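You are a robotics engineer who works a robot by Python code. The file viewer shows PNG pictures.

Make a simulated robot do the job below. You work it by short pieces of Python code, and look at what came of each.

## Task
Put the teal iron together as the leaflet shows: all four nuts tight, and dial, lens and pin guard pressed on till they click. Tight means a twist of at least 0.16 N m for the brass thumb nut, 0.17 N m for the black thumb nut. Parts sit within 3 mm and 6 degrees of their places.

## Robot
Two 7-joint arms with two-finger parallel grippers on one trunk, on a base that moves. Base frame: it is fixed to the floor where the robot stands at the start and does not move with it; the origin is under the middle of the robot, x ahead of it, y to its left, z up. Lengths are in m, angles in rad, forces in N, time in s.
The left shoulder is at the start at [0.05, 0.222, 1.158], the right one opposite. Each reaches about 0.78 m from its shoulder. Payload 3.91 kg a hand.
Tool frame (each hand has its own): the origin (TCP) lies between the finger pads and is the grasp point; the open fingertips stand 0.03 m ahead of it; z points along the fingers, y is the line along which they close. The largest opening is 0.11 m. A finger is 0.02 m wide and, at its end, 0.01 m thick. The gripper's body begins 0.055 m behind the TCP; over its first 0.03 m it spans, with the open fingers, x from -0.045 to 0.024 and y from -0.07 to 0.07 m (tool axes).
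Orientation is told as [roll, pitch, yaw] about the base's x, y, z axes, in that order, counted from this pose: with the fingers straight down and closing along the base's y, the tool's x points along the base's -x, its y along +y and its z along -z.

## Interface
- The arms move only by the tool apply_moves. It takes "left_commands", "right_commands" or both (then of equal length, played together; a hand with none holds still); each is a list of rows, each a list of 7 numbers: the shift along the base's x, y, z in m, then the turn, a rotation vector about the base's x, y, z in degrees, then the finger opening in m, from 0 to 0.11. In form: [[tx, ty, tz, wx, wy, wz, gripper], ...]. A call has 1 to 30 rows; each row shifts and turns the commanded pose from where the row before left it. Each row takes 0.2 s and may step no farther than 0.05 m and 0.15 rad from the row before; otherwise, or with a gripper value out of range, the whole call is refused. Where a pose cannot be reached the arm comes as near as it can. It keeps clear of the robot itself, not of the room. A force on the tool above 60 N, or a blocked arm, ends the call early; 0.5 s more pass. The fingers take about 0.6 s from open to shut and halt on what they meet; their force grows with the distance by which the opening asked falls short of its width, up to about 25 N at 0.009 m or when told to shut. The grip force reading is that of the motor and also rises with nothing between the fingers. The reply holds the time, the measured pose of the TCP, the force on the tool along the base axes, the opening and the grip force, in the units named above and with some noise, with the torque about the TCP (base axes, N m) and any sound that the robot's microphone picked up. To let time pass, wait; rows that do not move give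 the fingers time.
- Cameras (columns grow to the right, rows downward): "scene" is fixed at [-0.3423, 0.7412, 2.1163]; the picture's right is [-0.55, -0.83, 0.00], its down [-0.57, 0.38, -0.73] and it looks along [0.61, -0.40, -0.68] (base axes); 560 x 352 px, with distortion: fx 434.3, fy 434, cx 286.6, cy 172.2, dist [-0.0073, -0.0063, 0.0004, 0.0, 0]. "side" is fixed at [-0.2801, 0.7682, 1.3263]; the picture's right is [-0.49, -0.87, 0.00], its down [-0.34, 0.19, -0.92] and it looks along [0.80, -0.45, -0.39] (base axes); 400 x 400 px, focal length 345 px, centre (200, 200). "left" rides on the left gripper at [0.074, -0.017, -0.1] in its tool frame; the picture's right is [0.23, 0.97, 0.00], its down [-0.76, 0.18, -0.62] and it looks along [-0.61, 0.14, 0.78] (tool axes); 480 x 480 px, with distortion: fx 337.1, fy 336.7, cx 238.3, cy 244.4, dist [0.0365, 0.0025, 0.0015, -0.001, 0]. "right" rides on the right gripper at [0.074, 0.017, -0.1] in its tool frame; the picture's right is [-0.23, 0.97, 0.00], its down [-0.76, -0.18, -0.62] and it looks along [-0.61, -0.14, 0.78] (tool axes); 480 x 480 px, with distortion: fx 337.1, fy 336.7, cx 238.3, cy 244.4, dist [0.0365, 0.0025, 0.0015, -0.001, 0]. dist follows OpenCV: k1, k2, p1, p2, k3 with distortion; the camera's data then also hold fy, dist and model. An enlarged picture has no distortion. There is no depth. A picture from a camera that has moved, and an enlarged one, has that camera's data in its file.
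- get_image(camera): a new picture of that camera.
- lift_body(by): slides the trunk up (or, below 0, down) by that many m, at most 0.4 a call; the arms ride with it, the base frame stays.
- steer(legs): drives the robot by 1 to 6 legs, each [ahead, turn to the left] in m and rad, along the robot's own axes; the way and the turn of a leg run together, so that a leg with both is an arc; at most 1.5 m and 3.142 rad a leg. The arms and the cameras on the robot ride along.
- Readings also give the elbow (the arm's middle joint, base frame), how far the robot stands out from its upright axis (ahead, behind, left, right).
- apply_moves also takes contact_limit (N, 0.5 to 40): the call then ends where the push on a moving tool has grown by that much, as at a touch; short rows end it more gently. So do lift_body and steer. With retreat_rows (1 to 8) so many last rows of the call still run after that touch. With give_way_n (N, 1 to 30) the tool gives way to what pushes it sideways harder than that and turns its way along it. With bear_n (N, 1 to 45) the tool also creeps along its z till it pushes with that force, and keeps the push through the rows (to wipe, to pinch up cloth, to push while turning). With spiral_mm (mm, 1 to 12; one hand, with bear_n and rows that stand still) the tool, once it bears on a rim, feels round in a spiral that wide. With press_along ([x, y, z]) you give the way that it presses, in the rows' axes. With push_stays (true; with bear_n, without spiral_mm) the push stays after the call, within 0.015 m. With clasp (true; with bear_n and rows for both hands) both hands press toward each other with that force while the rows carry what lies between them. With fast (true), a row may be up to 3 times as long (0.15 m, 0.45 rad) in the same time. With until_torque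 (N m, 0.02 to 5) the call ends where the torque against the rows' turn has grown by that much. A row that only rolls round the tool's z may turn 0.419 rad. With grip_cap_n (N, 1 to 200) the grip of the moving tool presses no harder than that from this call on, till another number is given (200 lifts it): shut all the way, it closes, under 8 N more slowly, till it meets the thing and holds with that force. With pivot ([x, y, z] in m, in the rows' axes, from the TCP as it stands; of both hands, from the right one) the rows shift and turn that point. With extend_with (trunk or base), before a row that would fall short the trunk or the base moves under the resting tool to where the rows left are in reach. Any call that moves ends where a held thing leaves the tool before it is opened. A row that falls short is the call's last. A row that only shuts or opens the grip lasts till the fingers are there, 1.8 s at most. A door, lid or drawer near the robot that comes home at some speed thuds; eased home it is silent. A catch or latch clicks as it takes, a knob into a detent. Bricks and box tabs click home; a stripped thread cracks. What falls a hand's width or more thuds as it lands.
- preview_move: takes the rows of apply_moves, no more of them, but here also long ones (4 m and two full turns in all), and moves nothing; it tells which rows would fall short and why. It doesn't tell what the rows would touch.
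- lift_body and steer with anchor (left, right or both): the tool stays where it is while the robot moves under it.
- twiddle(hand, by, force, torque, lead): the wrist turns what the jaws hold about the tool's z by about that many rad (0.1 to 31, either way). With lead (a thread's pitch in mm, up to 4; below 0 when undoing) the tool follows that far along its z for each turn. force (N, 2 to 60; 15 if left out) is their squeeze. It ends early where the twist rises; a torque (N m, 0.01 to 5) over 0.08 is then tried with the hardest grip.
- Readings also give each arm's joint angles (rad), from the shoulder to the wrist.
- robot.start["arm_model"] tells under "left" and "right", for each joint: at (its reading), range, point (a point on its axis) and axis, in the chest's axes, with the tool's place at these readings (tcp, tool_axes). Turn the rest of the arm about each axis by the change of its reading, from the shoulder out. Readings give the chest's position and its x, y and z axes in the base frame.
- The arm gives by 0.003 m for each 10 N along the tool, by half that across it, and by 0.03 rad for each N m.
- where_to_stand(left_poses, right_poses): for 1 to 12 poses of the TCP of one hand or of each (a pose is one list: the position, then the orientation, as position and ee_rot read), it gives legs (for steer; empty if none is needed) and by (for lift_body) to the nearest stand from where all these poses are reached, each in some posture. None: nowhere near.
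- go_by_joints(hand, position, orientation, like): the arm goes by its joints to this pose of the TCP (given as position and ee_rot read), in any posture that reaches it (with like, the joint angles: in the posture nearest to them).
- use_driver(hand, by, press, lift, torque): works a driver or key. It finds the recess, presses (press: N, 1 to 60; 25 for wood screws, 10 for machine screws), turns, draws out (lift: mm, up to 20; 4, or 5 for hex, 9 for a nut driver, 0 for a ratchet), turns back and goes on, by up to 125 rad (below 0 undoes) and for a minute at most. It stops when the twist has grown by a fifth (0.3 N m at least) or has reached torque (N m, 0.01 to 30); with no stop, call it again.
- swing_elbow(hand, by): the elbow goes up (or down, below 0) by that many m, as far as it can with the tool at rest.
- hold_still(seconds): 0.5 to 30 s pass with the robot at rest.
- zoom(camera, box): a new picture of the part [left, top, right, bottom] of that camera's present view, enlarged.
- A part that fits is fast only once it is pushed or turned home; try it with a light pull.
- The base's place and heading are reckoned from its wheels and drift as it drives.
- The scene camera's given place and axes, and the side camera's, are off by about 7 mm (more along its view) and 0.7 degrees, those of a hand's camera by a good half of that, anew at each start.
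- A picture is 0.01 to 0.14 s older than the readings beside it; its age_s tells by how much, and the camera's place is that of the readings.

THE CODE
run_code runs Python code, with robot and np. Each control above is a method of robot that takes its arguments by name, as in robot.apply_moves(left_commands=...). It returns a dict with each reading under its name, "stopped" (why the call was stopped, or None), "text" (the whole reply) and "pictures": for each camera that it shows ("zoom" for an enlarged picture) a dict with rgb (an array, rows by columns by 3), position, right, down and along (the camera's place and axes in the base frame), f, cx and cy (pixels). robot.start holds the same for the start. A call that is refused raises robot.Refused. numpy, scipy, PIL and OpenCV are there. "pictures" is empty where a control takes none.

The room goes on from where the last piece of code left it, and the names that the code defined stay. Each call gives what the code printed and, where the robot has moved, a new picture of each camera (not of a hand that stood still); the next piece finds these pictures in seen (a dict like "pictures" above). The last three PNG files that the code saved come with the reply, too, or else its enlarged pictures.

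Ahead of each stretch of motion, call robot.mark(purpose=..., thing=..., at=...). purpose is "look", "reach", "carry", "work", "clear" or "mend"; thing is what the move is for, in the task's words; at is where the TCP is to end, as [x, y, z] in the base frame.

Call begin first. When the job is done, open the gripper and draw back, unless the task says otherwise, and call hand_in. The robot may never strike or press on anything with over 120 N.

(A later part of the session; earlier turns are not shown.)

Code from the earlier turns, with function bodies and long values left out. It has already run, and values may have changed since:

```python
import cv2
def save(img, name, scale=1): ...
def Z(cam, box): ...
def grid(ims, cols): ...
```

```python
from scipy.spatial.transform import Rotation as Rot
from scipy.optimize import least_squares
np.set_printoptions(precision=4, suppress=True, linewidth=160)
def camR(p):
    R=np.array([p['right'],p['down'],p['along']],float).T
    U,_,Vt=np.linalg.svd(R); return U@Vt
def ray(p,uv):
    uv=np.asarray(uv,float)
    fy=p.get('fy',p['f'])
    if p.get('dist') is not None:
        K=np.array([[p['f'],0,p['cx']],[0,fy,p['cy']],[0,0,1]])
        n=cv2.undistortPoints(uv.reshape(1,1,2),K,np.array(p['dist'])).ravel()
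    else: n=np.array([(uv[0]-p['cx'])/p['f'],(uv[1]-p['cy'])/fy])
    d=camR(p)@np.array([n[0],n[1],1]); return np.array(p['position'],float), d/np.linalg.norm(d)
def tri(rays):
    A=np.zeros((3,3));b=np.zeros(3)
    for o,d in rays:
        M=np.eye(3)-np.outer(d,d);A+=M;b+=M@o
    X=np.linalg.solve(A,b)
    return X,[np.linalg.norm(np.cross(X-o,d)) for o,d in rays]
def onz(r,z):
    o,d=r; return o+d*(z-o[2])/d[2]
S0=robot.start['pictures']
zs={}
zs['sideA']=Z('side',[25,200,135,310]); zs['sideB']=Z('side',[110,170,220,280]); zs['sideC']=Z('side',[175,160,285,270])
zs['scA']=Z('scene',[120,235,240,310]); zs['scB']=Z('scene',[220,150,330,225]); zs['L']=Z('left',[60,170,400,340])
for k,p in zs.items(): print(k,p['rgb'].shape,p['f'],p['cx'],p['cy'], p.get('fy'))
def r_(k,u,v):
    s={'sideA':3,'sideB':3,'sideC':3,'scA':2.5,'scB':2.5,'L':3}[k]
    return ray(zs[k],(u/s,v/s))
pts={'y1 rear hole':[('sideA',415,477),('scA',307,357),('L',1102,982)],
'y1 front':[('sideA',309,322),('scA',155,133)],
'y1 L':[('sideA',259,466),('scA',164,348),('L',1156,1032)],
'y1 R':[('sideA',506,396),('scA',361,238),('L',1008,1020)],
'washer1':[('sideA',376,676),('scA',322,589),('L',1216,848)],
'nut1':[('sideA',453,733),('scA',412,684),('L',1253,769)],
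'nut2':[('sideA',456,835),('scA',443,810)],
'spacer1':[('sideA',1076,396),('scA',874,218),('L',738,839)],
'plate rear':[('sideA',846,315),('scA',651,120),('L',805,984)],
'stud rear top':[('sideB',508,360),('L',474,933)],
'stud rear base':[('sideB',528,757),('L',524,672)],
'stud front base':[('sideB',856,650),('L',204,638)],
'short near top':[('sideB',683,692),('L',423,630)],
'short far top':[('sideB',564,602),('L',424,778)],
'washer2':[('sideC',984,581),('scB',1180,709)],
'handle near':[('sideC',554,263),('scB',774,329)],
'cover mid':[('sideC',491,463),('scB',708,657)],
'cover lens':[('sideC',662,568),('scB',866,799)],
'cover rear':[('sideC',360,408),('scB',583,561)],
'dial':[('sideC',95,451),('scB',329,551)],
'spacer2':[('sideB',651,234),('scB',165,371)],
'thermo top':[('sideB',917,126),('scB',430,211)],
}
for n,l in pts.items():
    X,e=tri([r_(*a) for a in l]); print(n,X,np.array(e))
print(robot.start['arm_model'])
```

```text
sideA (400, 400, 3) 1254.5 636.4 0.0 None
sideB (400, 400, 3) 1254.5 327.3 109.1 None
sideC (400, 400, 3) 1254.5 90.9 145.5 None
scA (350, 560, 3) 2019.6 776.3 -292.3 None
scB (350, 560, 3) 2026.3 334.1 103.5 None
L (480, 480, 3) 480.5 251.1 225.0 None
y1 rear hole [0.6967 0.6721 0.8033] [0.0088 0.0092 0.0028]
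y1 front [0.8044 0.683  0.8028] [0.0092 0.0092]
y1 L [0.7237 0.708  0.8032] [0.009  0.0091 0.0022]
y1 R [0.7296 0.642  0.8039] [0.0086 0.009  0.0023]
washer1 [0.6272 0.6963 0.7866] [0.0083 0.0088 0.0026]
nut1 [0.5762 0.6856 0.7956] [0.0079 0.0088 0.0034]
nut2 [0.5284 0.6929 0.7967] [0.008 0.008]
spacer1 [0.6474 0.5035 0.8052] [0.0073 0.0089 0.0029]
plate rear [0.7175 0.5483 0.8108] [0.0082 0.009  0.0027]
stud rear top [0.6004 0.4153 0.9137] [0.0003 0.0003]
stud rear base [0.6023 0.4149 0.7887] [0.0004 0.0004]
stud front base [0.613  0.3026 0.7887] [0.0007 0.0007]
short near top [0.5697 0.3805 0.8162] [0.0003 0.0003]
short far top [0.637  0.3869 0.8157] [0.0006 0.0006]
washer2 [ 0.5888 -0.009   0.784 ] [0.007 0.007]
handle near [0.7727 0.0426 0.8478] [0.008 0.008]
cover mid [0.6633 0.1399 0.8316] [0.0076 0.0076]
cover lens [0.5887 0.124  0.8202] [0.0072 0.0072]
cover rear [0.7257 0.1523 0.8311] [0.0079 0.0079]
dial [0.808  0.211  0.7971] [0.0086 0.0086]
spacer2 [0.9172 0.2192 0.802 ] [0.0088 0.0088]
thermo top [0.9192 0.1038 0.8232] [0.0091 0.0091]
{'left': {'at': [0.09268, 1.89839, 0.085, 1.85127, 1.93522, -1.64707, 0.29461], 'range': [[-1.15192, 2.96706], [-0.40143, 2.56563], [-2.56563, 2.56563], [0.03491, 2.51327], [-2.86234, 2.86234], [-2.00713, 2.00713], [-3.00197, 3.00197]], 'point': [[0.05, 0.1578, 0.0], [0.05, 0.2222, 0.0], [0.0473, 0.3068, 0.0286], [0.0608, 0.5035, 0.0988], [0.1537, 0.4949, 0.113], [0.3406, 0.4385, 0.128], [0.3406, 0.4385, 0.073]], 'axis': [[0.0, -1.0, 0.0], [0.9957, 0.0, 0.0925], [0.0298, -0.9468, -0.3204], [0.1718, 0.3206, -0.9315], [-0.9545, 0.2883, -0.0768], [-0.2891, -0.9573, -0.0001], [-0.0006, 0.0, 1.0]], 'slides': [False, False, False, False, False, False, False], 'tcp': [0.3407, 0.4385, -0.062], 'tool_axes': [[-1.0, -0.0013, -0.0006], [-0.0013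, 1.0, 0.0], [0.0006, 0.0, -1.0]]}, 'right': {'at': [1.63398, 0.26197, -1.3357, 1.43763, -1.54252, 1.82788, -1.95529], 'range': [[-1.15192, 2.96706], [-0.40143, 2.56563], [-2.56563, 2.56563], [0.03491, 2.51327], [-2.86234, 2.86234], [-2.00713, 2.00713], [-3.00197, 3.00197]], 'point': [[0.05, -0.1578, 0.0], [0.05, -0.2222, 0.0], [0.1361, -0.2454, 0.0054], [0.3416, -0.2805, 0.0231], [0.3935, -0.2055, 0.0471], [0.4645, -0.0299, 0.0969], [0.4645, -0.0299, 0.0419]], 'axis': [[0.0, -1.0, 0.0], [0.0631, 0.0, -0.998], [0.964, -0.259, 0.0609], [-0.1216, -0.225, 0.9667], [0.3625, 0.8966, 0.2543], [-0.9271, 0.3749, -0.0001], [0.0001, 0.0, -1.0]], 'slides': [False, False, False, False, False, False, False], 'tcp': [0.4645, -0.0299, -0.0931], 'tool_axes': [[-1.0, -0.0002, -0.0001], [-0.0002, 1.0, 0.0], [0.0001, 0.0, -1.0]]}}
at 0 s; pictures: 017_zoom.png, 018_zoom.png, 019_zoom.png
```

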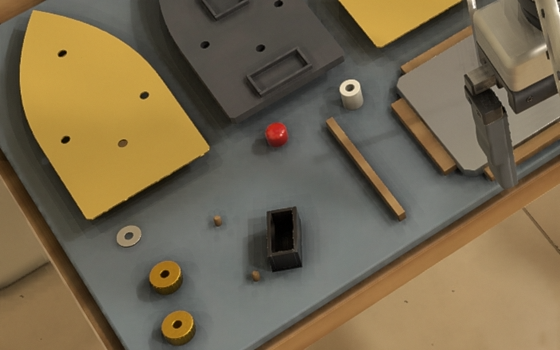

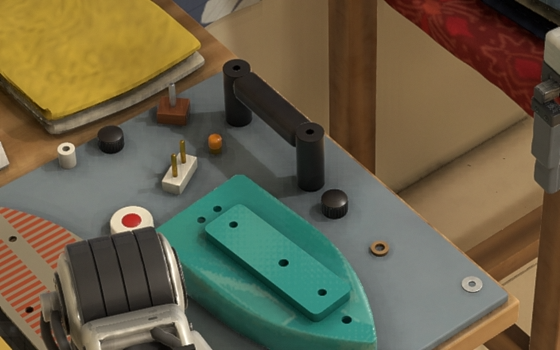

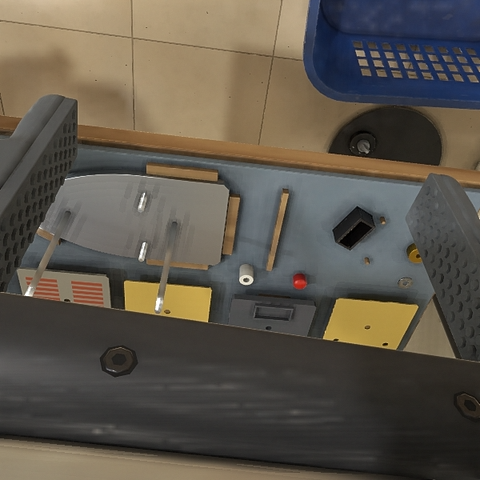

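```python
for i in range(4):
    g=robot.get_image(camera='left'); p=g['pictures']['left']; print(p['position'],p['along'],p['right'],p['age_s'])
print(g.keys(), g['text'])
a=Z('scene',[325,110,415,185])['rgb']; save(a,'a.png',2.5)
a=Z('side',[140,50,240,200])['rgb']; save(a,'b.png',3)
save(S0['scene']['rgb'],'c.png',2.5)
for n,uv,z in [('basket',(277,150),0.25),('basket',(300,10),0.25),('basket floor',(290,100),0.0),('fan',(333,165),0.02),('table edge',(200,190),0.77),('table corner',(408,214),0.77)]:
    print(n,onz(ray(S0['left'],uv),z))
for n,uv,z in [('leg',(178,148),0.0),('leg2',(215,228),0),('table corner',(253,145),0.77),('red',(135,236),0.78)]:
    print(n,onz(ray(S0['right'],uv),z))
```

```text
[0.2673 0.4212 1.1964] [ 0.6078  0.1426 -0.7812] [-0.2277  0.9737  0.0005] 0.042
[0.2673 0.4212 1.1964] [ 0.6078  0.1426 -0.7812] [-0.2277  0.9737  0.0005] 0.042
[0.2673 0.4212 1.1964] [ 0.6078  0.1426 -0.7812] [-0.2277  0.9737  0.0005] 0.042
[0.2673 0.4212 1.1964] [ 0.6078  0.1426 -0.7812] [-0.2277  0.9737  0.0005] 0.042
dict_keys(['stopped', 'text', 'taken', 'pictures']) taken
basket [0.6325 0.6237 0.25  ]
basket [0.3027 0.5751 0.25  ]
basket floor [0.5512 0.6673 0.    ]
fan [0.7303 0.8948 0.02  ]
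table edge [0.5143 0.4229 0.77  ]
table corner [0.4841 0.7335 0.77  ]
leg [ 0.8134 -0.3333 -0.    ]
leg2 [ 1.1845 -0.2998  0.    ]
table corner [ 0.5504 -0.0329  0.77  ]
red [ 0.6401 -0.2234  0.78  ]
at 0 s; pictures: a.png, b.png, c.png
```

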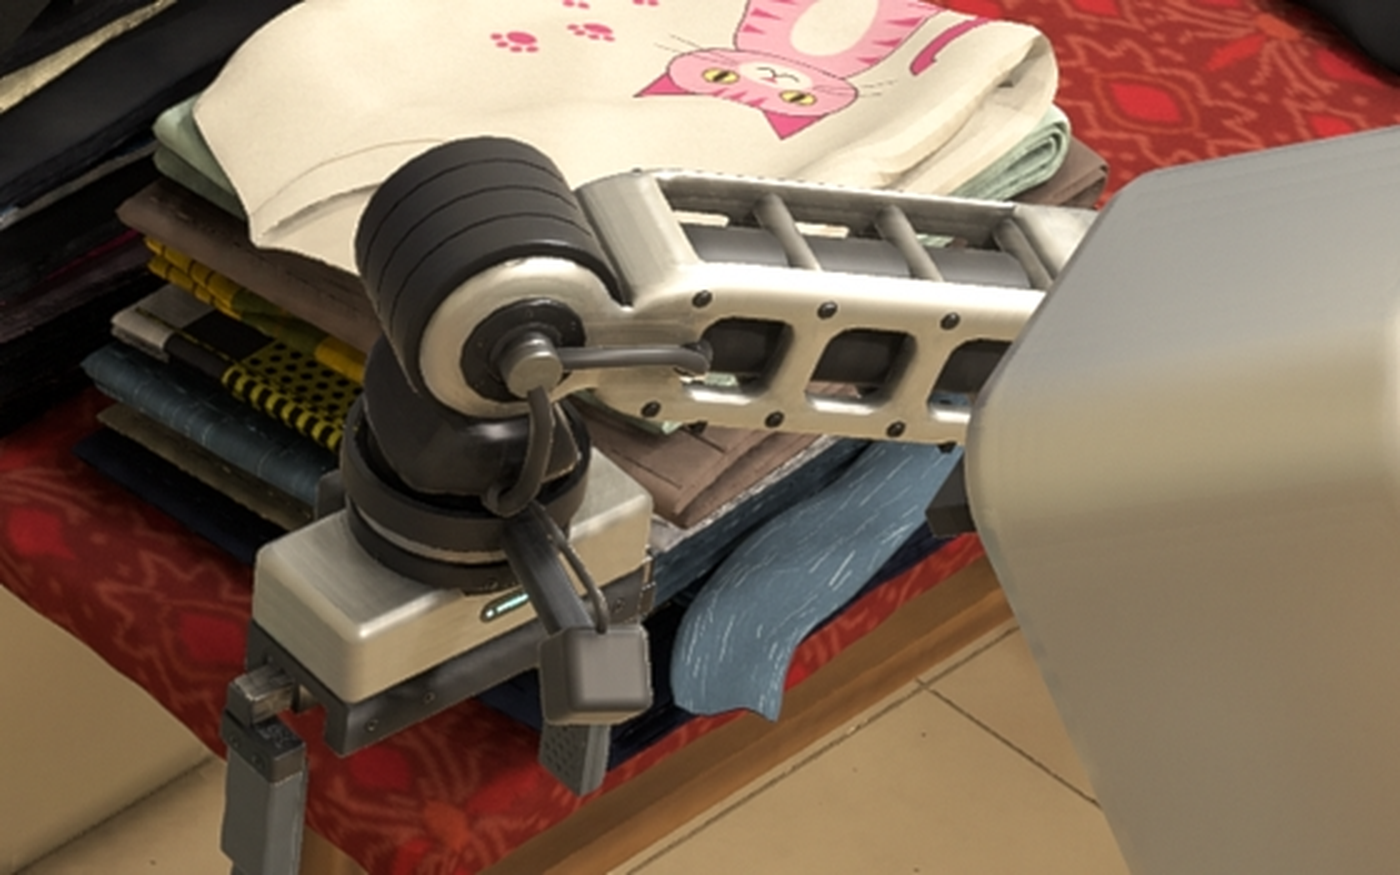

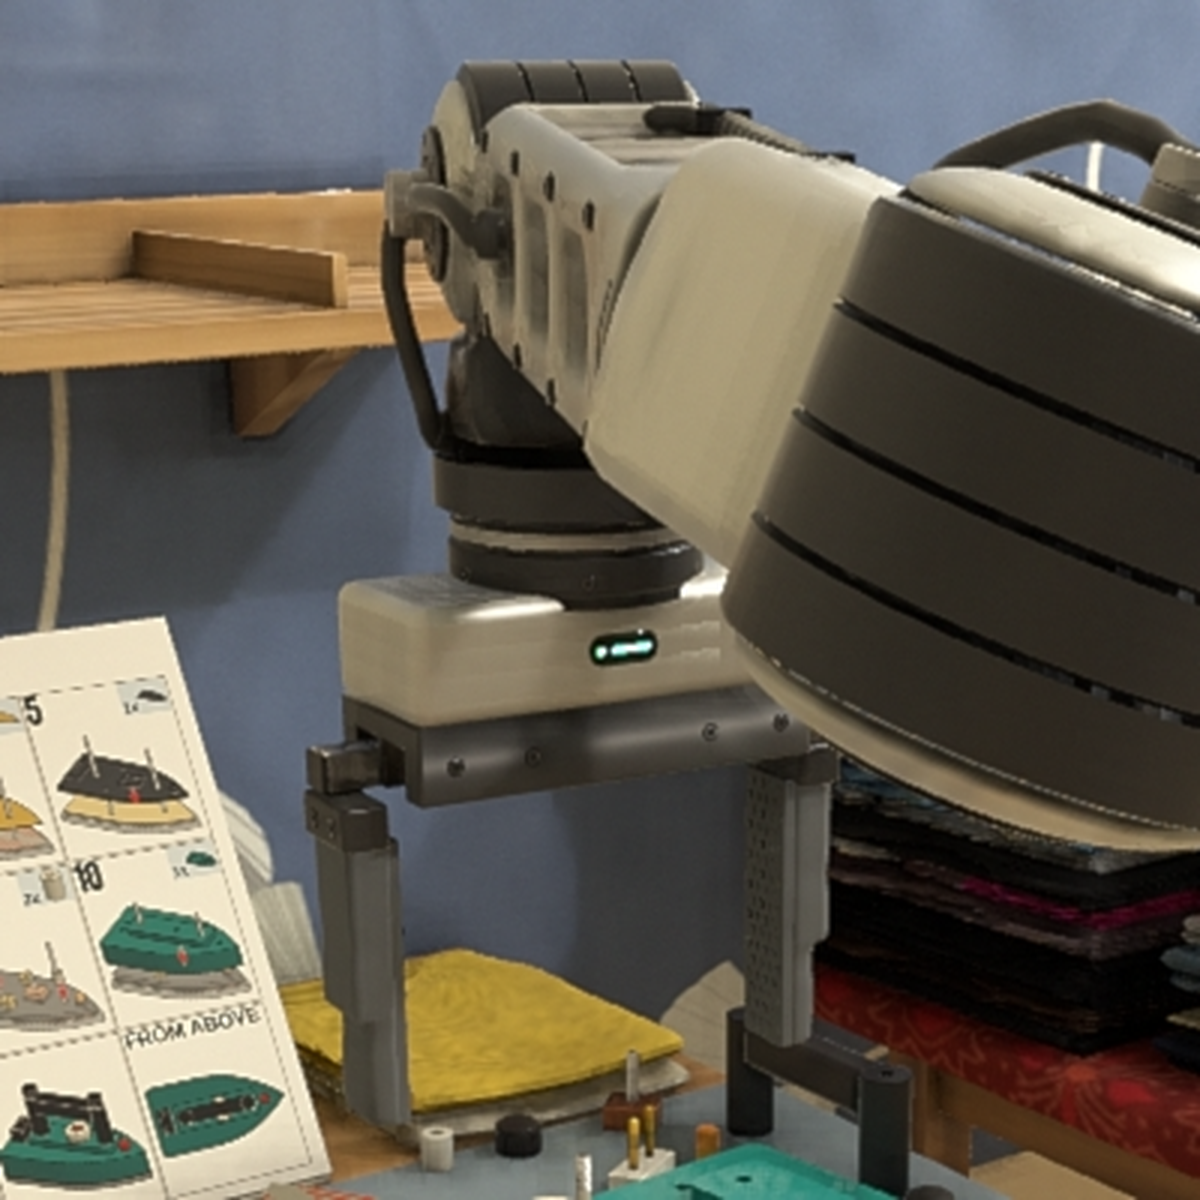

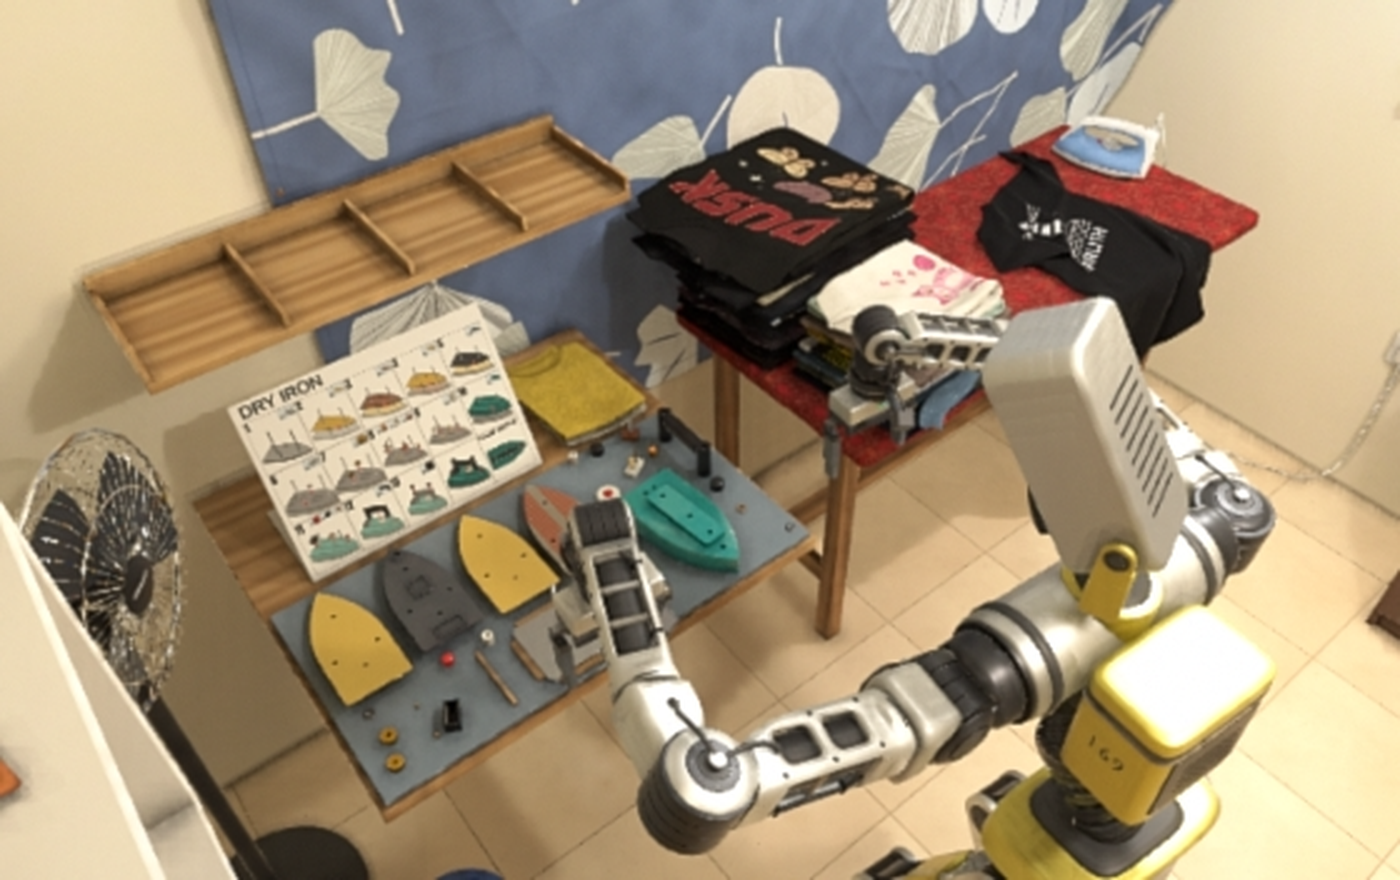

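```python
save(Z('scene',[300,250,480,352])['rgb'],'a.png',2)
save(Z('side',[280,300,400,400])['rgb'],'b.png',2)
save(S0['left']['rgb'],'c.png',2)
for z in (0.15,0.2,0.25,0.3,0.35):
    print(z,'scene',onz(ray(S0['scene'],(188,348)),z),'left',onz(ray(S0['left'],(283,150)),z),onz(ray(S0['left'],(297,12)),z),onz(ray(S0['left'],(400,162)),z))
Lp=[[0.75,0.68,0.83,0,0,0],[0.77,0.55,0.83,0,0,0],[0.77,0.42,0.83,0,0,0],[0.78,0.30,0.83,0,0,0],[0.6,0.36,0.83,0,0,-1.57],[0.6,0.36,0.98,0,0,-1.57],[0.53,0.69,0.81,0,0,0]]
Rp=[[0.92,0.10,0.82,0,0,0],[0.92,0.22,0.82,0,0,0],[0.59,-0.01,0.81,0,0,0],[0.6,0.36,0.83,0,0,1.57],[0.6,0.42,1.0,0,0,1.57],[0.83,0.05,0.86,0,0,0]]
w=robot.where_to_stand(left_poses=Lp,right_poses=Rp); print(w)
```

```text
0.15 scene [0.6653 0.6236 0.15  ] left [0.6667 0.664  0.15  ] [0.3119 0.5854 0.15  ] [0.6203 1.0525 0.15  ]
0.2 scene [0.6397 0.6266 0.2   ] left [0.6476 0.6524 0.2   ] [0.3098 0.5776 0.2   ] [0.6035 1.0223 0.2   ]
0.25 scene [0.6141 0.6296 0.25  ] left [0.6285 0.6408 0.25  ] [0.3077 0.5697 0.25  ] [0.5866 0.9922 0.25  ]
0.3 scene [0.5885 0.6326 0.3   ] left [0.6094 0.6292 0.3   ] [0.3055 0.5619 0.3   ] [0.5697 0.962  0.3   ]
0.35 scene [0.5629 0.6355 0.35  ] left [0.5903 0.6176 0.35  ] [0.3034 0.554  0.35  ] [0.5529 0.9318 0.35  ]
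{'stopped': None, 'text': 'legs: None\nby: None', 'legs': None, 'by': None, 'pictures': {}}
at 0 s; pictures: scene, side, a.png, b.png, c.png
```

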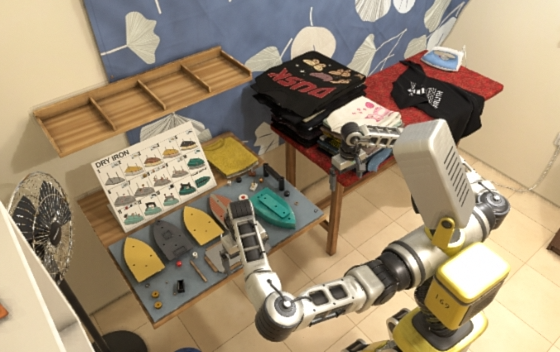

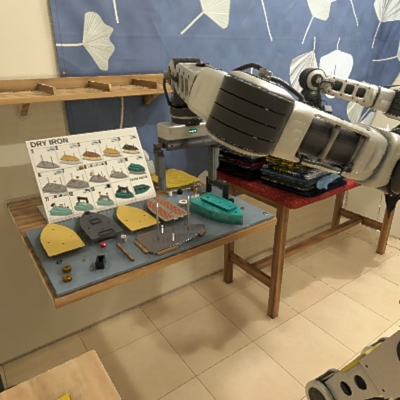

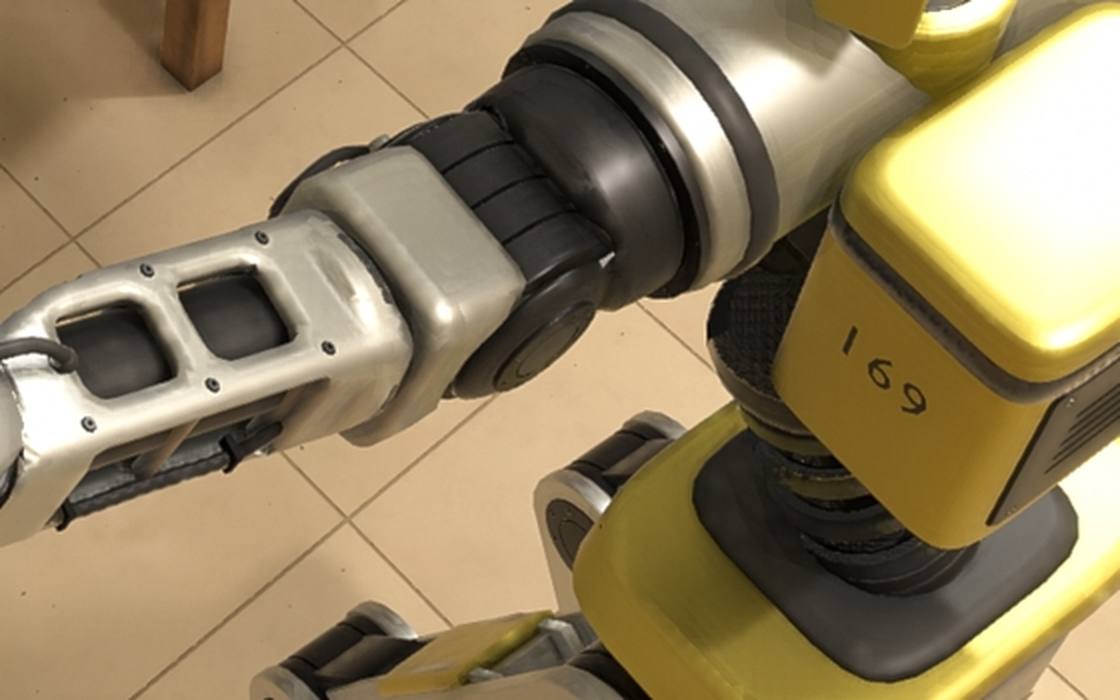

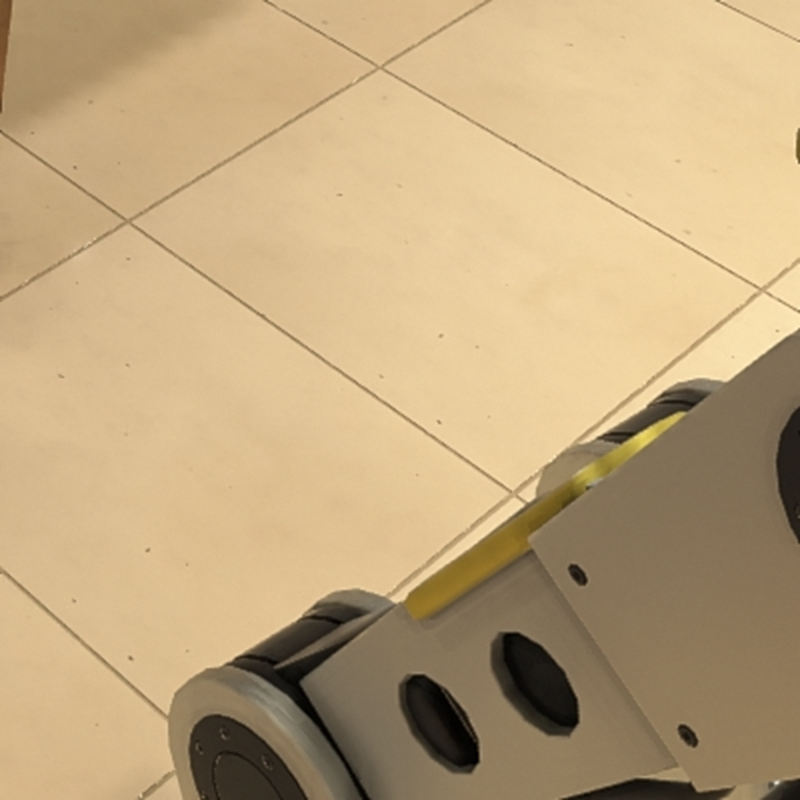

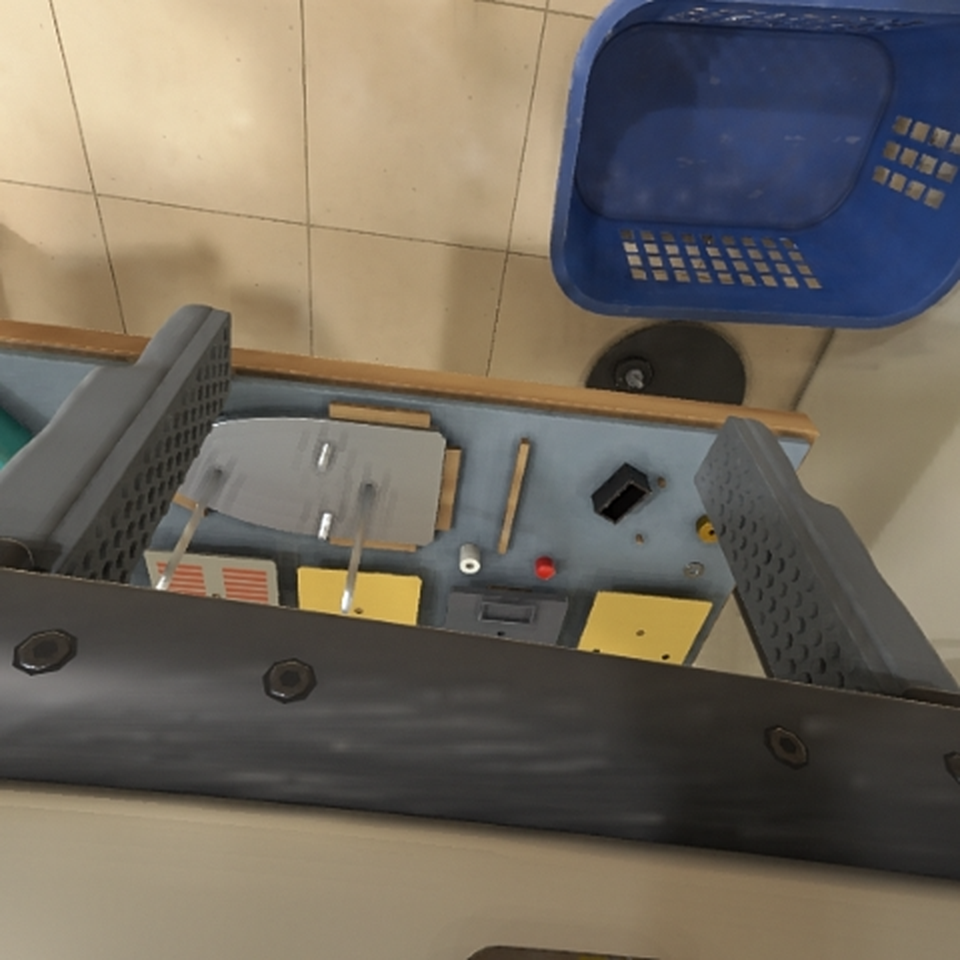

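```python
def legs2pose(legs,x=0,y=0,h=0):
    for a,t in legs:
        if abs(t)<1e-6: x+=a*np.cos(h); y+=a*np.sin(h)
        else:
            r=a/t; x+=r*(np.sin(h+t)-np.sin(h)); y+=-r*(np.cos(h+t)-np.cos(h)); h+=t
    return np.array([x,y,h])
def wts(L=None,R=None):
    kw={}
    if L: kw['left_poses']=L
    if R: kw['right_poses']=R
    w=robot.where_to_stand(**kw)
    return (w['legs'], w['by'], legs2pose(w['legs']) if w['legs'] is not None else None)
print('L',wts(L=Lp)); print('R',wts(R=Rp)); print('Rfar',wts(R=Rp[:3]))
print('L+Rnear',wts(L=Lp,R=Rp[2:]))
print('Lsome+Rfar',wts(L=Lp[4:6],R=Rp[:3]))
print('L[0]+Rfar',wts(L=Lp[:1],R=Rp[:2]))
save(Z('side',[0,270,130,400])['rgb'],'a.png',2)
save(Z('scene',[0,150,200,352])['rgb'],'b.png',2)
```

```text
L ([[0.0, 0.644], [0.375, 0.0], [0.0, -0.644]], 0.0, array([0.2999, 0.2251, 0.    ]))
R ([[0.0, 0.644], [0.375, 0.0], [0.0, 0.403]], 0.0, array([0.2999, 0.2251, 1.047 ]))
Rfar ([[0.0, 0.644], [0.375, 0.0], [0.0, 0.403]], 0.0, array([0.2999, 0.2251, 1.047 ]))
L+Rnear ([[0.0, 0.644], [0.375, 0.0], [0.0, -0.644]], 0.0, array([0.2999, 0.2251, 0.    ]))
Lsome+Rfar ([[0.0, 0.644], [0.375, 0.0], [0.0, -0.12]], 0.0, array([0.2999, 0.2251, 0.524 ]))
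L[0]+Rfar ([[0.0, 0.541], [0.4373, 0.0], [0.0, -0.279]], -0.1, array([0.3749, 0.2252, 0.262 ]))
at 0 s; pictures: scene, side, a.png, b.png
```

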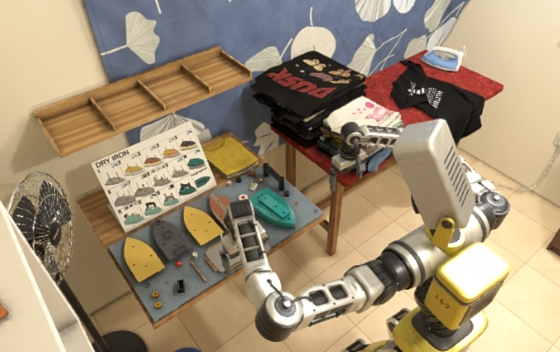

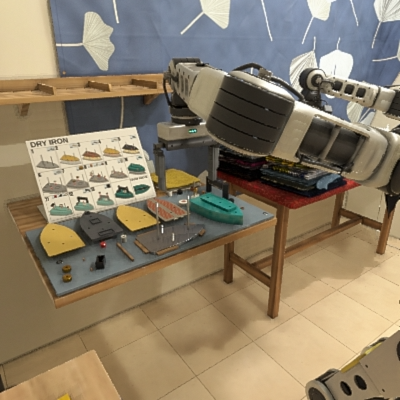

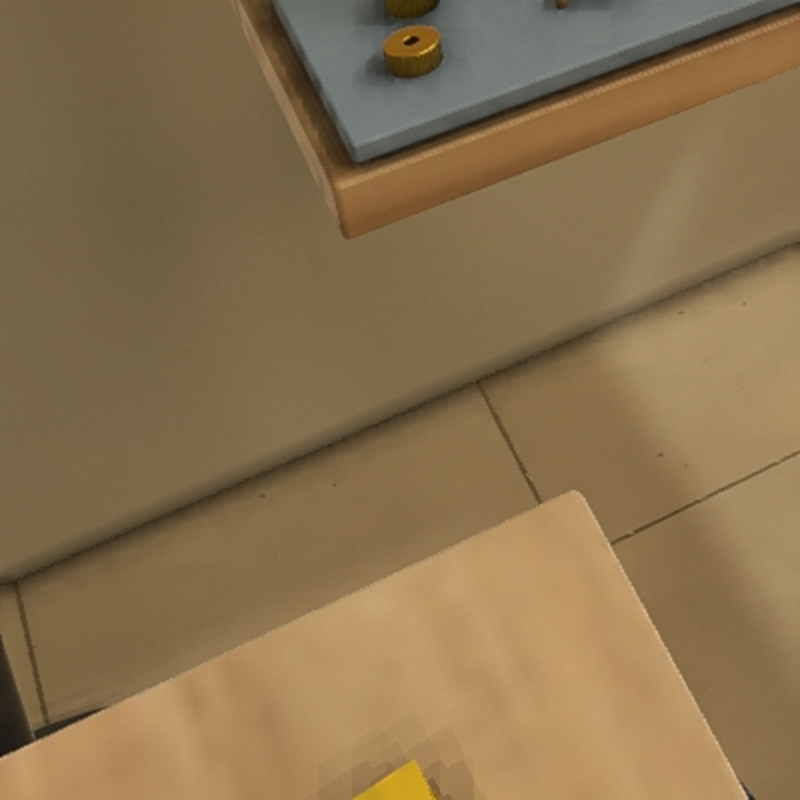

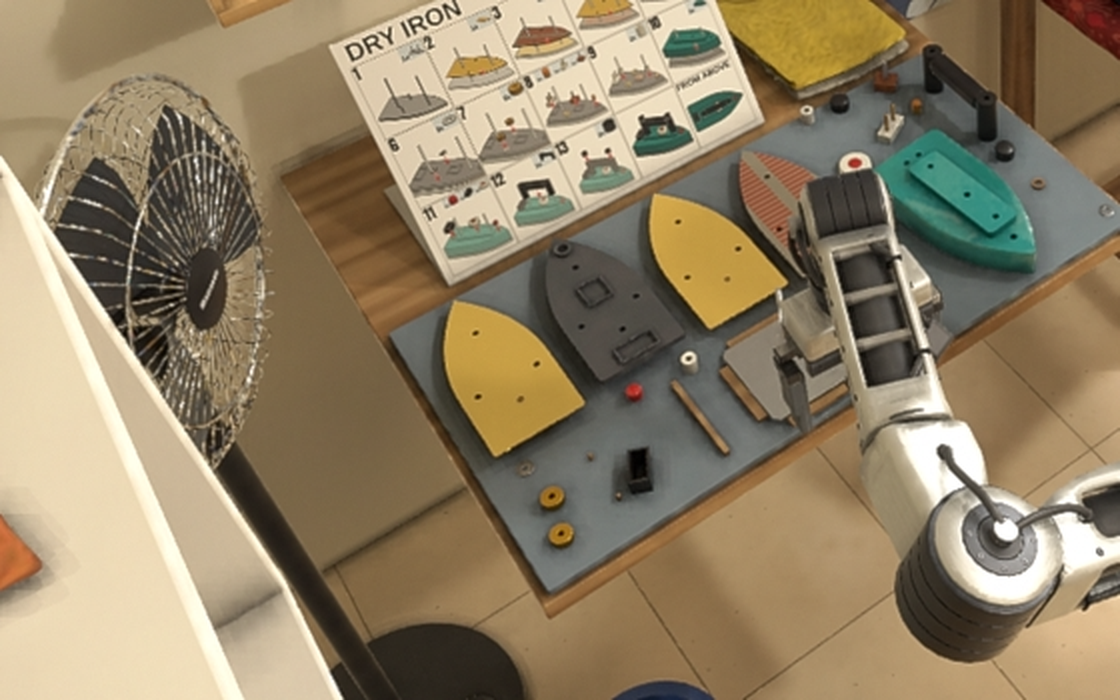

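```python
za=Z('scene',[300,250,480,352]); zb=Z('side',[280,300,400,400])
def T2(a,b): 
    X,e=tri([a,b]); return X,np.round(e,4)
print('knee top inner',T2(ray(za,(372/2,603/2)),ray(zb,(350/2,592/2))))
print('knee top outer',T2(ray(za,(268/2,668/2)),ray(zb,(210/2,668/2))))
print('rknee top inner',T2(ray(za,(560/2,470/2)),ray(zb,(572/2,442/2))))
print('yellow cover tip',T2(ray(za,(378/2,688/2)),ray(zb,(410/2,610/2))))
for z in (0.75,0.8,0.85,0.9): print('pelvis front-left corner',z,onz(ray(za,(578/2,560/2)),z),'front-right',onz(ray(za,(735/2,405/2)),z))
sd=S0['side'];sc=S0['scene']
print('shelf divider front top', T2(ray(sd,(57,90)),ray(sc,(288/2.5,320/2.5))), T2(ray(sd,(113,84)),ray(sc,(412/2.5,270/2.5))))
print('leaflet TL',T2(ray(sd,(25.5,141)),ray(sc,(228/2.5,407/2.5))),'TR',T2(ray(sd,(135.5,127)),ray(sc,(477/2.5,304/2.5))),'BL',T2(ray(sd,(49,223)),ray(sc,(313/2.5,582/2.5))),'BR',T2(ray(sd,(156.5,197)),ray(sc,(541/2.5,465/2.5))))
for z in (1.15,1.2): print('shelf right front corner',onz(ray(sc,(628/2.5,188/2.5)),z))
for z in (0.8,0.9,1.0): print('wood thing corner',onz(ray(sd,(94,350)),z),onz(ray(sd,(121,399)),z))
for z in (1.0,1.1,1.2): print('fan hub',onz(ray(sc,(140/2.5,588/2.5)),z))
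print(wts(R=[[0.98,0.22,0.82,0,0,0]],L=[[0.98,0.5,0.82,0,0,0]]), wts(R=[[1.1,0.1,0.82,0,0,0]],L=[[1.1,0.4,0.82,0,0,0]]), wts(R=[[0.9,0.6,0.82,0,0,0]],L=[[0.85,0.9,0.82,0,0,0]]))
save(sd['rgb'],'a.png',3)
```

```text
knee top inner (array([0.1665, 0.0622, 0.4681]), array([0.0023, 0.0023]))
knee top outer (array([0.1707, 0.143 , 0.4657]), array([0.0024, 0.0024]))
rknee top inner (array([ 0.1717, -0.1013,  0.4652]), array([0.0052, 0.0052]))
yellow cover tip (array([0.0927, 0.1372, 0.5759]), array([0.0027, 0.0027]))
pelvis front-left corner 0.75 [0.0356 0.0704 0.75  ] front-right [ 0.0543 -0.0661  0.75  ]
pelvis front-left corner 0.8 [0.0218 0.0949 0.8   ] front-right [ 0.0397 -0.0366  0.8   ]
pelvis front-left corner 0.85 [0.008  0.1195 0.85  ] front-right [ 0.0252 -0.007   0.85  ]
pelvis front-left corner 0.9 [-0.0059  0.144   0.9   ] front-right [0.0107 0.0225 0.9   ]
shelf divider front top (array([0.9696, 0.5854, 1.2128]), array([0.0067, 0.0067])) (array([0.9726, 0.4005, 1.2236]), array([0.0043, 0.0043]))
leaflet TL (array([1.0581, 0.6987, 1.04  ]), array([0.0108, 0.0108])) TR (array([1.0911, 0.2828, 1.0415]), array([0.0102, 0.0102])) BL (array([0.9024, 0.6859, 0.7835]), array([0.009, 0.009])) BR (array([0.9489, 0.2664, 0.7757]), array([0.0077, 0.0077]))
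shelf right front corner [ 1.1067 -0.0325  1.15  ]
shelf right front corner [1.0318 0.0075 1.2   ]
wood thing corner [0.2518 0.6998 0.8   ] [0.1269 0.6865 0.8   ]
wood thing corner [0.1507 0.7128 0.9   ] [0.0496 0.7021 0.9   ]
wood thing corner [0.0496 0.7258 1.    ] [-0.0278  0.7176  1.    ]
fan hub [0.8141 0.8798 1.    ]
fan hub [0.7105 0.8674 1.1   ]
fan hub [0.6069 0.855  1.2   ]
(None, None, None) (None, None, None) (None, None, None)
at 0 s; pictures: scene, side, a.png
```

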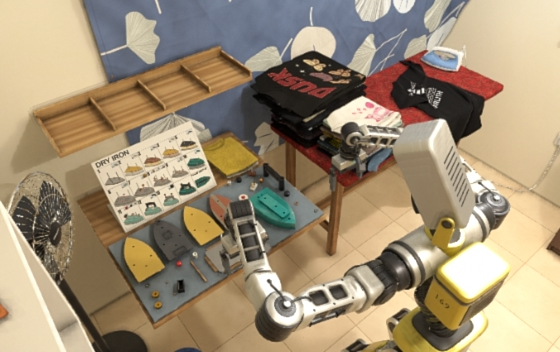

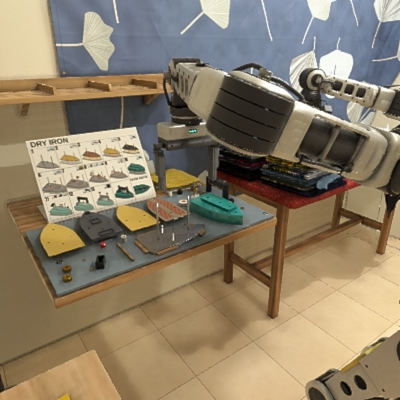

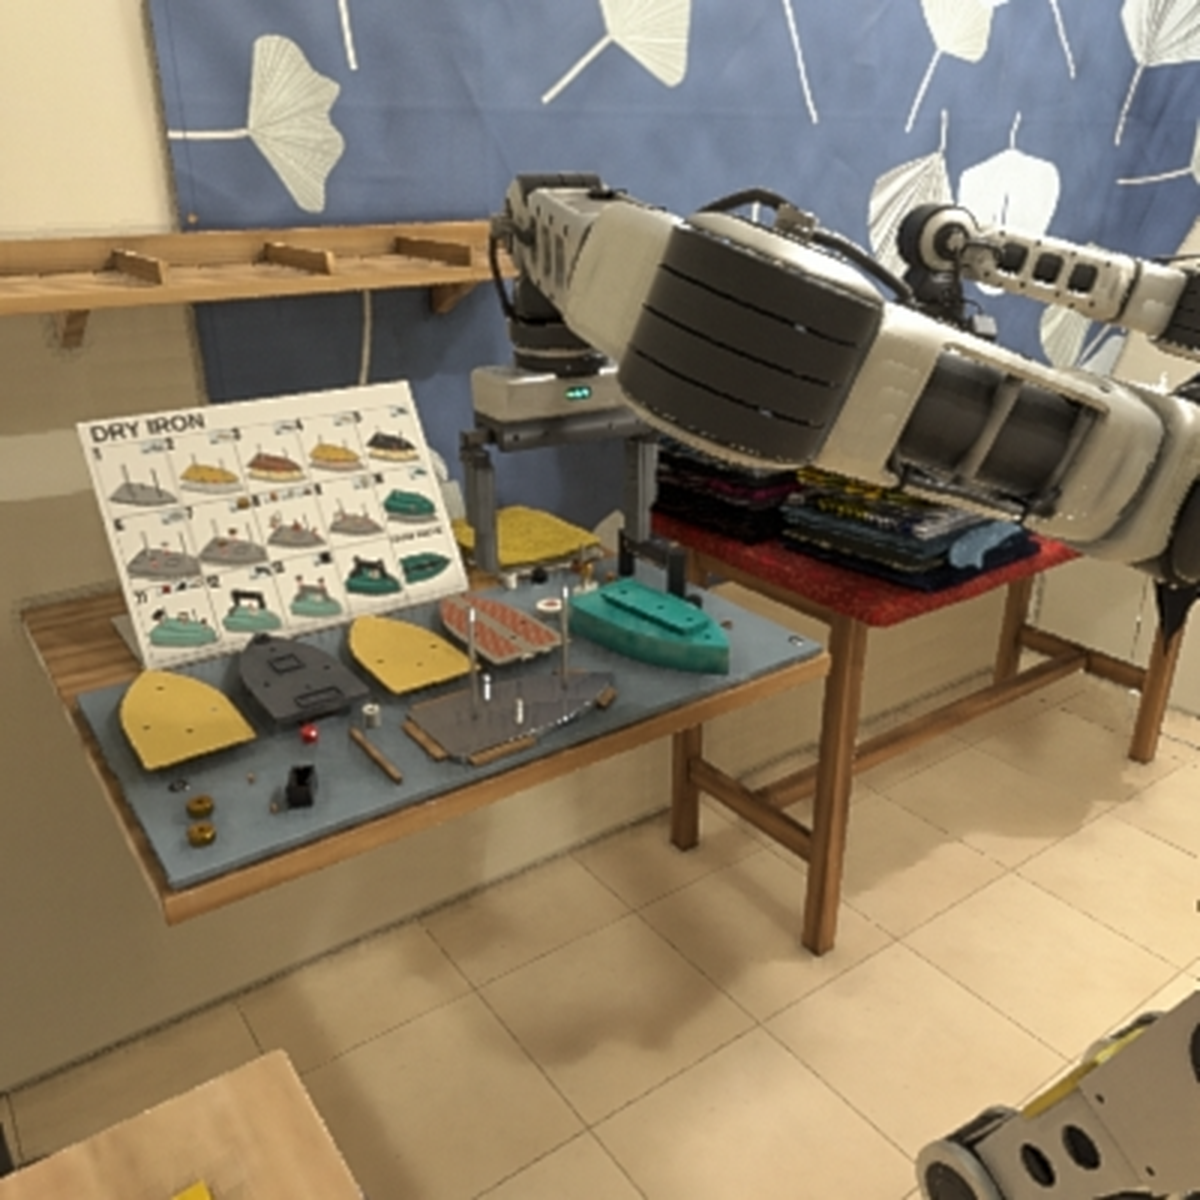

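```python
import pickle, time
R0=np.diag([-1.,1,-1])
def Rtool(rpy): return Rot.from_euler('xyz',rpy).as_matrix()@R0
def rpy_of(R): return Rot.from_matrix(R@R0).as_euler('xyz')
LAST={k:v for k,v in robot.start.items() if k!='pictures'}
LOG=[]
def upd(r,show=True):
    global LAST
    if 'left_position' in r:
        LAST={k:v for k,v in r.items() if k!='pictures'}; LOG.append(LAST)
    return r
def pose(h): return np.array(LAST[h+'_position'],float), Rtool(LAST[h+'_ee_rot'])
def brief(r,h=None):
    print('t',r.get('time_s'),'stopped:',r.get('stopped'))
    for hh in ([h] if h else ['left','right']):
        print(' ',hh,np.array(r[hh+'_position']),np.array(r[hh+'_ee_rot']),'F',r[hh+'_force'],'T',r[hh+'_torque'],'gap',r[hh+'_finger_gap'],'gf',r[hh+'_grasp_force'],'elbow',r[hh+'_elbow'])
    known=('time_s','left_','right_','trunk travel','robot x','stands out','chest ')
    for l in r['text'].split('\n'):
        if not l.startswith(known): print('  |',l)
# fixed-camera tiles of the untouched scene
TILES={'side':[], 'scene':[]}
for x0 in range(20,280,60):
    for y0 in range(170,300,55):
        TILES['side'].append(Z('side',[x0,y0,x0+66,y0+66]))
for x0 in range(110,330,80):
    for y0 in range(150,320,50):
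        TILES['scene'].append(Z('scene',[x0,y0,x0+93,y0+58]))
H0={'left':[Z('left',[x0,y0,x0+160,y0+160]) for x0 in (0,160,320) for y0 in (0,160)],'right':[Z('right',[x0,y0,x0+160,y0+160]) for x0 in (0,160,320) for y0 in (0,160)]}
from scipy.interpolate import PchipInterpolator
def plan(p0,Ra,g0,wps,vmax=0.045,wmax=0.135,n=None,ease=True):
    """wps: list of (pos,R or None,grip or None). smooth path through them -> rows"""
    P=[np.array(p0,float)];Rs=[Ra];G=[g0]
    for p,R,g in wps:
        P.append(np.array(p,float));Rs.append(Rs[-1] if R is None else R);G.append(G[-1] if g is None else g)
    rv=[np.zeros(3)]
    for i in range(1,len(Rs)): rv.append(rv[-1]+Rot.from_matrix(Rs[i]@Rs[i-1].T).as_rotvec())
    s=[0]
    for i in range(1,len(P)): s.append(s[-1]+max(np.linalg.norm(P[i]-P[i-1])/vmax,np.linalg.norm(rv[i]-rv[i-1])/wmax,0.3))
    s=np.array(s); fP=PchipInterpolator(s,np.array(P)); fG=PchipInterpolator(s,G)
    def Rat(t):
        i=min(max(np.searchsorted(s,t,side='right')-1,0),len(s)-2); a=(t-s[i])/(s[i+1]-s[i])
        return Rot.from_rotvec(a*(rv[i+1]-rv[i])).as_matrix()@Rs[i]
    # re-time by real arc cost
    tt=np.linspace(0,s[-1],400); pp=fP(tt); RR=Rot.from_matrix([Rat(t) for t in tt])
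    c=np.maximum(np.linalg.norm(np.diff(pp,axis=0),axis=1)/vmax,(RR[1:]*RR[:-1].inv()).magnitude()/wmax)+1e-9
    C=np.r_[0,np.cumsum(c)]
    N=n or max(1,int(np.ceil(C[-1]+(1.0 if ease and C[-1]>1.5 else 0))))
    w=np.ones(N)
    if ease and N>=3: w[0]=w[-1]=0.5
    u=np.interp(np.cumsum(w)/w.sum()*C[-1],C,tt); u[-1]=s[-1]
    rows=[];pl=P[0];Rl=Ra
    for t in u:
        p=fP(t);R=Rat(t)
        rows.append(list(p-pl)+list(np.degrees(Rot.from_matrix(R@Rl.T).as_rotvec()))+[float(np.clip(fG(t),0,0.11))]); pl=p;Rl=R
    return [[float(x) for x in r] for r in rows]
GRIP={'left':0.11,'right':0.11}
def rows_for(h,wps,**kw):
    p,R=pose(h); return plan(p,R,GRIP[h],wps,**kw)
def both_rows(wl,wr,**kw):
    a=rows_for('left',wl,**kw);b=rows_for('right',wr,**kw);n=max(len(a),len(b))
    return rows_for('left',wl,n=n,**kw),rows_for('right',wr,n=n,**kw)
a,b=both_rows([([0.31,0.12,1.05],Rtool([0,0,-0.13]),None)],[([0.33,-0.24,1.05],Rtool([0,0,-0.13]),None)])
print(len(a)); print(robot.preview_move(left_commands=a,right_commands=b)['text'])
save(Z('side',[140,195,206,261])['rgb'],'a.png',3)
save(Z('left',[60,215,200,355])['rgb'],'b.png',2)
```

```text
Traceback (most recent call last):
  File "code10", line 28, in <module>
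    TILES['scene'].append(Z('scene',[x0,y0,x0+93,y0+58]))
                          ~^^^^^^^^^^^^^^^^^^^^^^^^^^^^^
  File "code2", line 3, in Z
    return robot.zoom(camera=cam, box=box)['pictures']['zoom']
           ~~~~~~~~~~^^^^^^^^^^^^^^^^^^^^^
Refused: 358 is not a number from 0 to 352
at 0 s; pictures: 060_zoom.png, 061_zoom.png, 062_zoom.png
```

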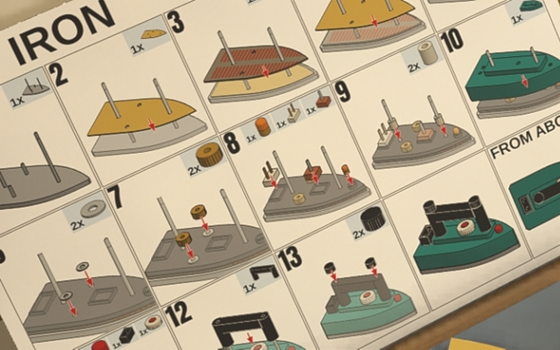

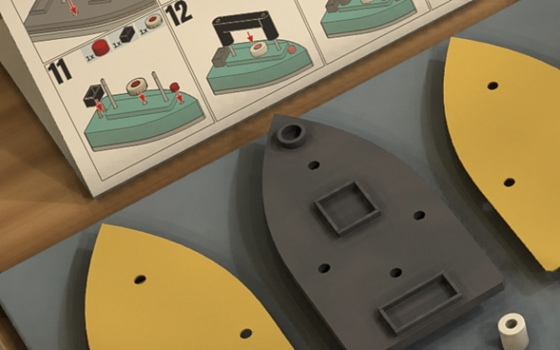

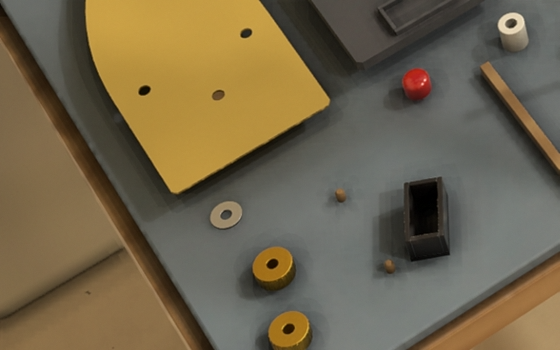

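```python
TILES['scene']=[]
for x0 in range(110,330,80):
    for y0 in (150,198,246,294):
        TILES['scene'].append(Z('scene',[x0,y0,x0+93,y0+58]))
H0={'left':[Z('left',[x0,y0,x0+160,y0+160]) for x0 in (0,160,320) for y0 in (0,160)],'right':[Z('right',[x0,y0,x0+160,y0+160]) for x0 in (0,160,320) for y0 in (0,160)]}
from scipy.interpolate import PchipInterpolator
def plan(p0,Ra,g0,wps,vmax=0.045,wmax=0.135,n=None,ease=True):
    """wps: list of (pos,R or None,grip or None). smooth path through them -> rows"""
    P=[np.array(p0,float)];Rs=[Ra];G=[g0]
    for p,R,g in wps:
        P.append(np.array(p,float));Rs.append(Rs[-1] if R is None else R);G.append(G[-1] if g is None else g)
    rv=[np.zeros(3)]
    for i in range(1,len(Rs)): rv.append(rv[-1]+Rot.from_matrix(Rs[i]@Rs[i-1].T).as_rotvec())
    s=[0]
    for i in range(1,len(P)): s.append(s[-1]+max(np.linalg.norm(P[i]-P[i-1])/vmax,np.linalg.norm(rv[i]-rv[i-1])/wmax,0.3))
    s=np.array(s); fP=PchipInterpolator(s,np.array(P)); fG=PchipInterpolator(s,G)
    def Rat(t):
        i=min(max(np.searchsorted(s,t,side='right')-1,0),len(s)-2); a=(t-s[i])/(s[i+1]-s[i])
        return Rot.from_rotvec(a*(rv[i+1]-rv[i])).as_matrix()@Rs[i]
    tt=np.linspace(0,s[-1],400); pp=fP(tt); RR=Rot.from_matrix([Rat(t) for t in tt])
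    c=np.maximum(np.linalg.norm(np.diff(pp,axis=0),axis=1)/vmax,(RR[1:]*RR[:-1].inv()).magnitude()/wmax)+1e-9
    C=np.r_[0,np.cumsum(c)]
    N=n or max(1,int(np.ceil(C[-1]+(1.0 if ease and C[-1]>1.5 else 0))))
    w=np.ones(N)
    if ease and N>=3: w[0]=w[-1]=0.5
    u=np.interp(np.cumsum(w)/w.sum()*C[-1],C,tt); u[-1]=s[-1]
    rows=[];pl=P[0];Rl=Ra
    for t in u:
        p=fP(t);R=Rat(t)
        rows.append(list(p-pl)+list(np.degrees(Rot.from_matrix(R@Rl.T).as_rotvec()))+[float(np.clip(fG(t),0,0.11))]); pl=p;Rl=R
    return [[float(x) for x in r] for r in rows]
GRIP={'left':0.11,'right':0.11}
def rows_for(h,wps,**kw):
    p,R=pose(h); return plan(p,R,GRIP[h],wps,**kw)
def both_rows(wl,wr,**kw):
    a=rows_for('left',wl,**kw);b=rows_for('right',wr,**kw);n=max(len(a),len(b))
    return rows_for('left',wl,n=n,**kw),rows_for('right',wr,n=n,**kw)
a,b=both_rows([([0.31,0.12,1.05],Rtool([0,0,-0.13]),None)],[([0.33,-0.24,1.05],Rtool([0,0,-0.13]),None)])
print(len(a)); print(robot.preview_move(left_commands=a,right_commands=b)['text'])
save(Z('side',[140,190,206,256])['rgb'],'a.png',3)
save(Z('left',[120,200,200,280])['rgb'],'b.png',2)
save(Z('left',[135,260,215,340])['rgb'],'c.png',2)
```

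```text
9
every row is in reach
at 0 s; pictures: scene, side, a.png, b.png, c.png
```

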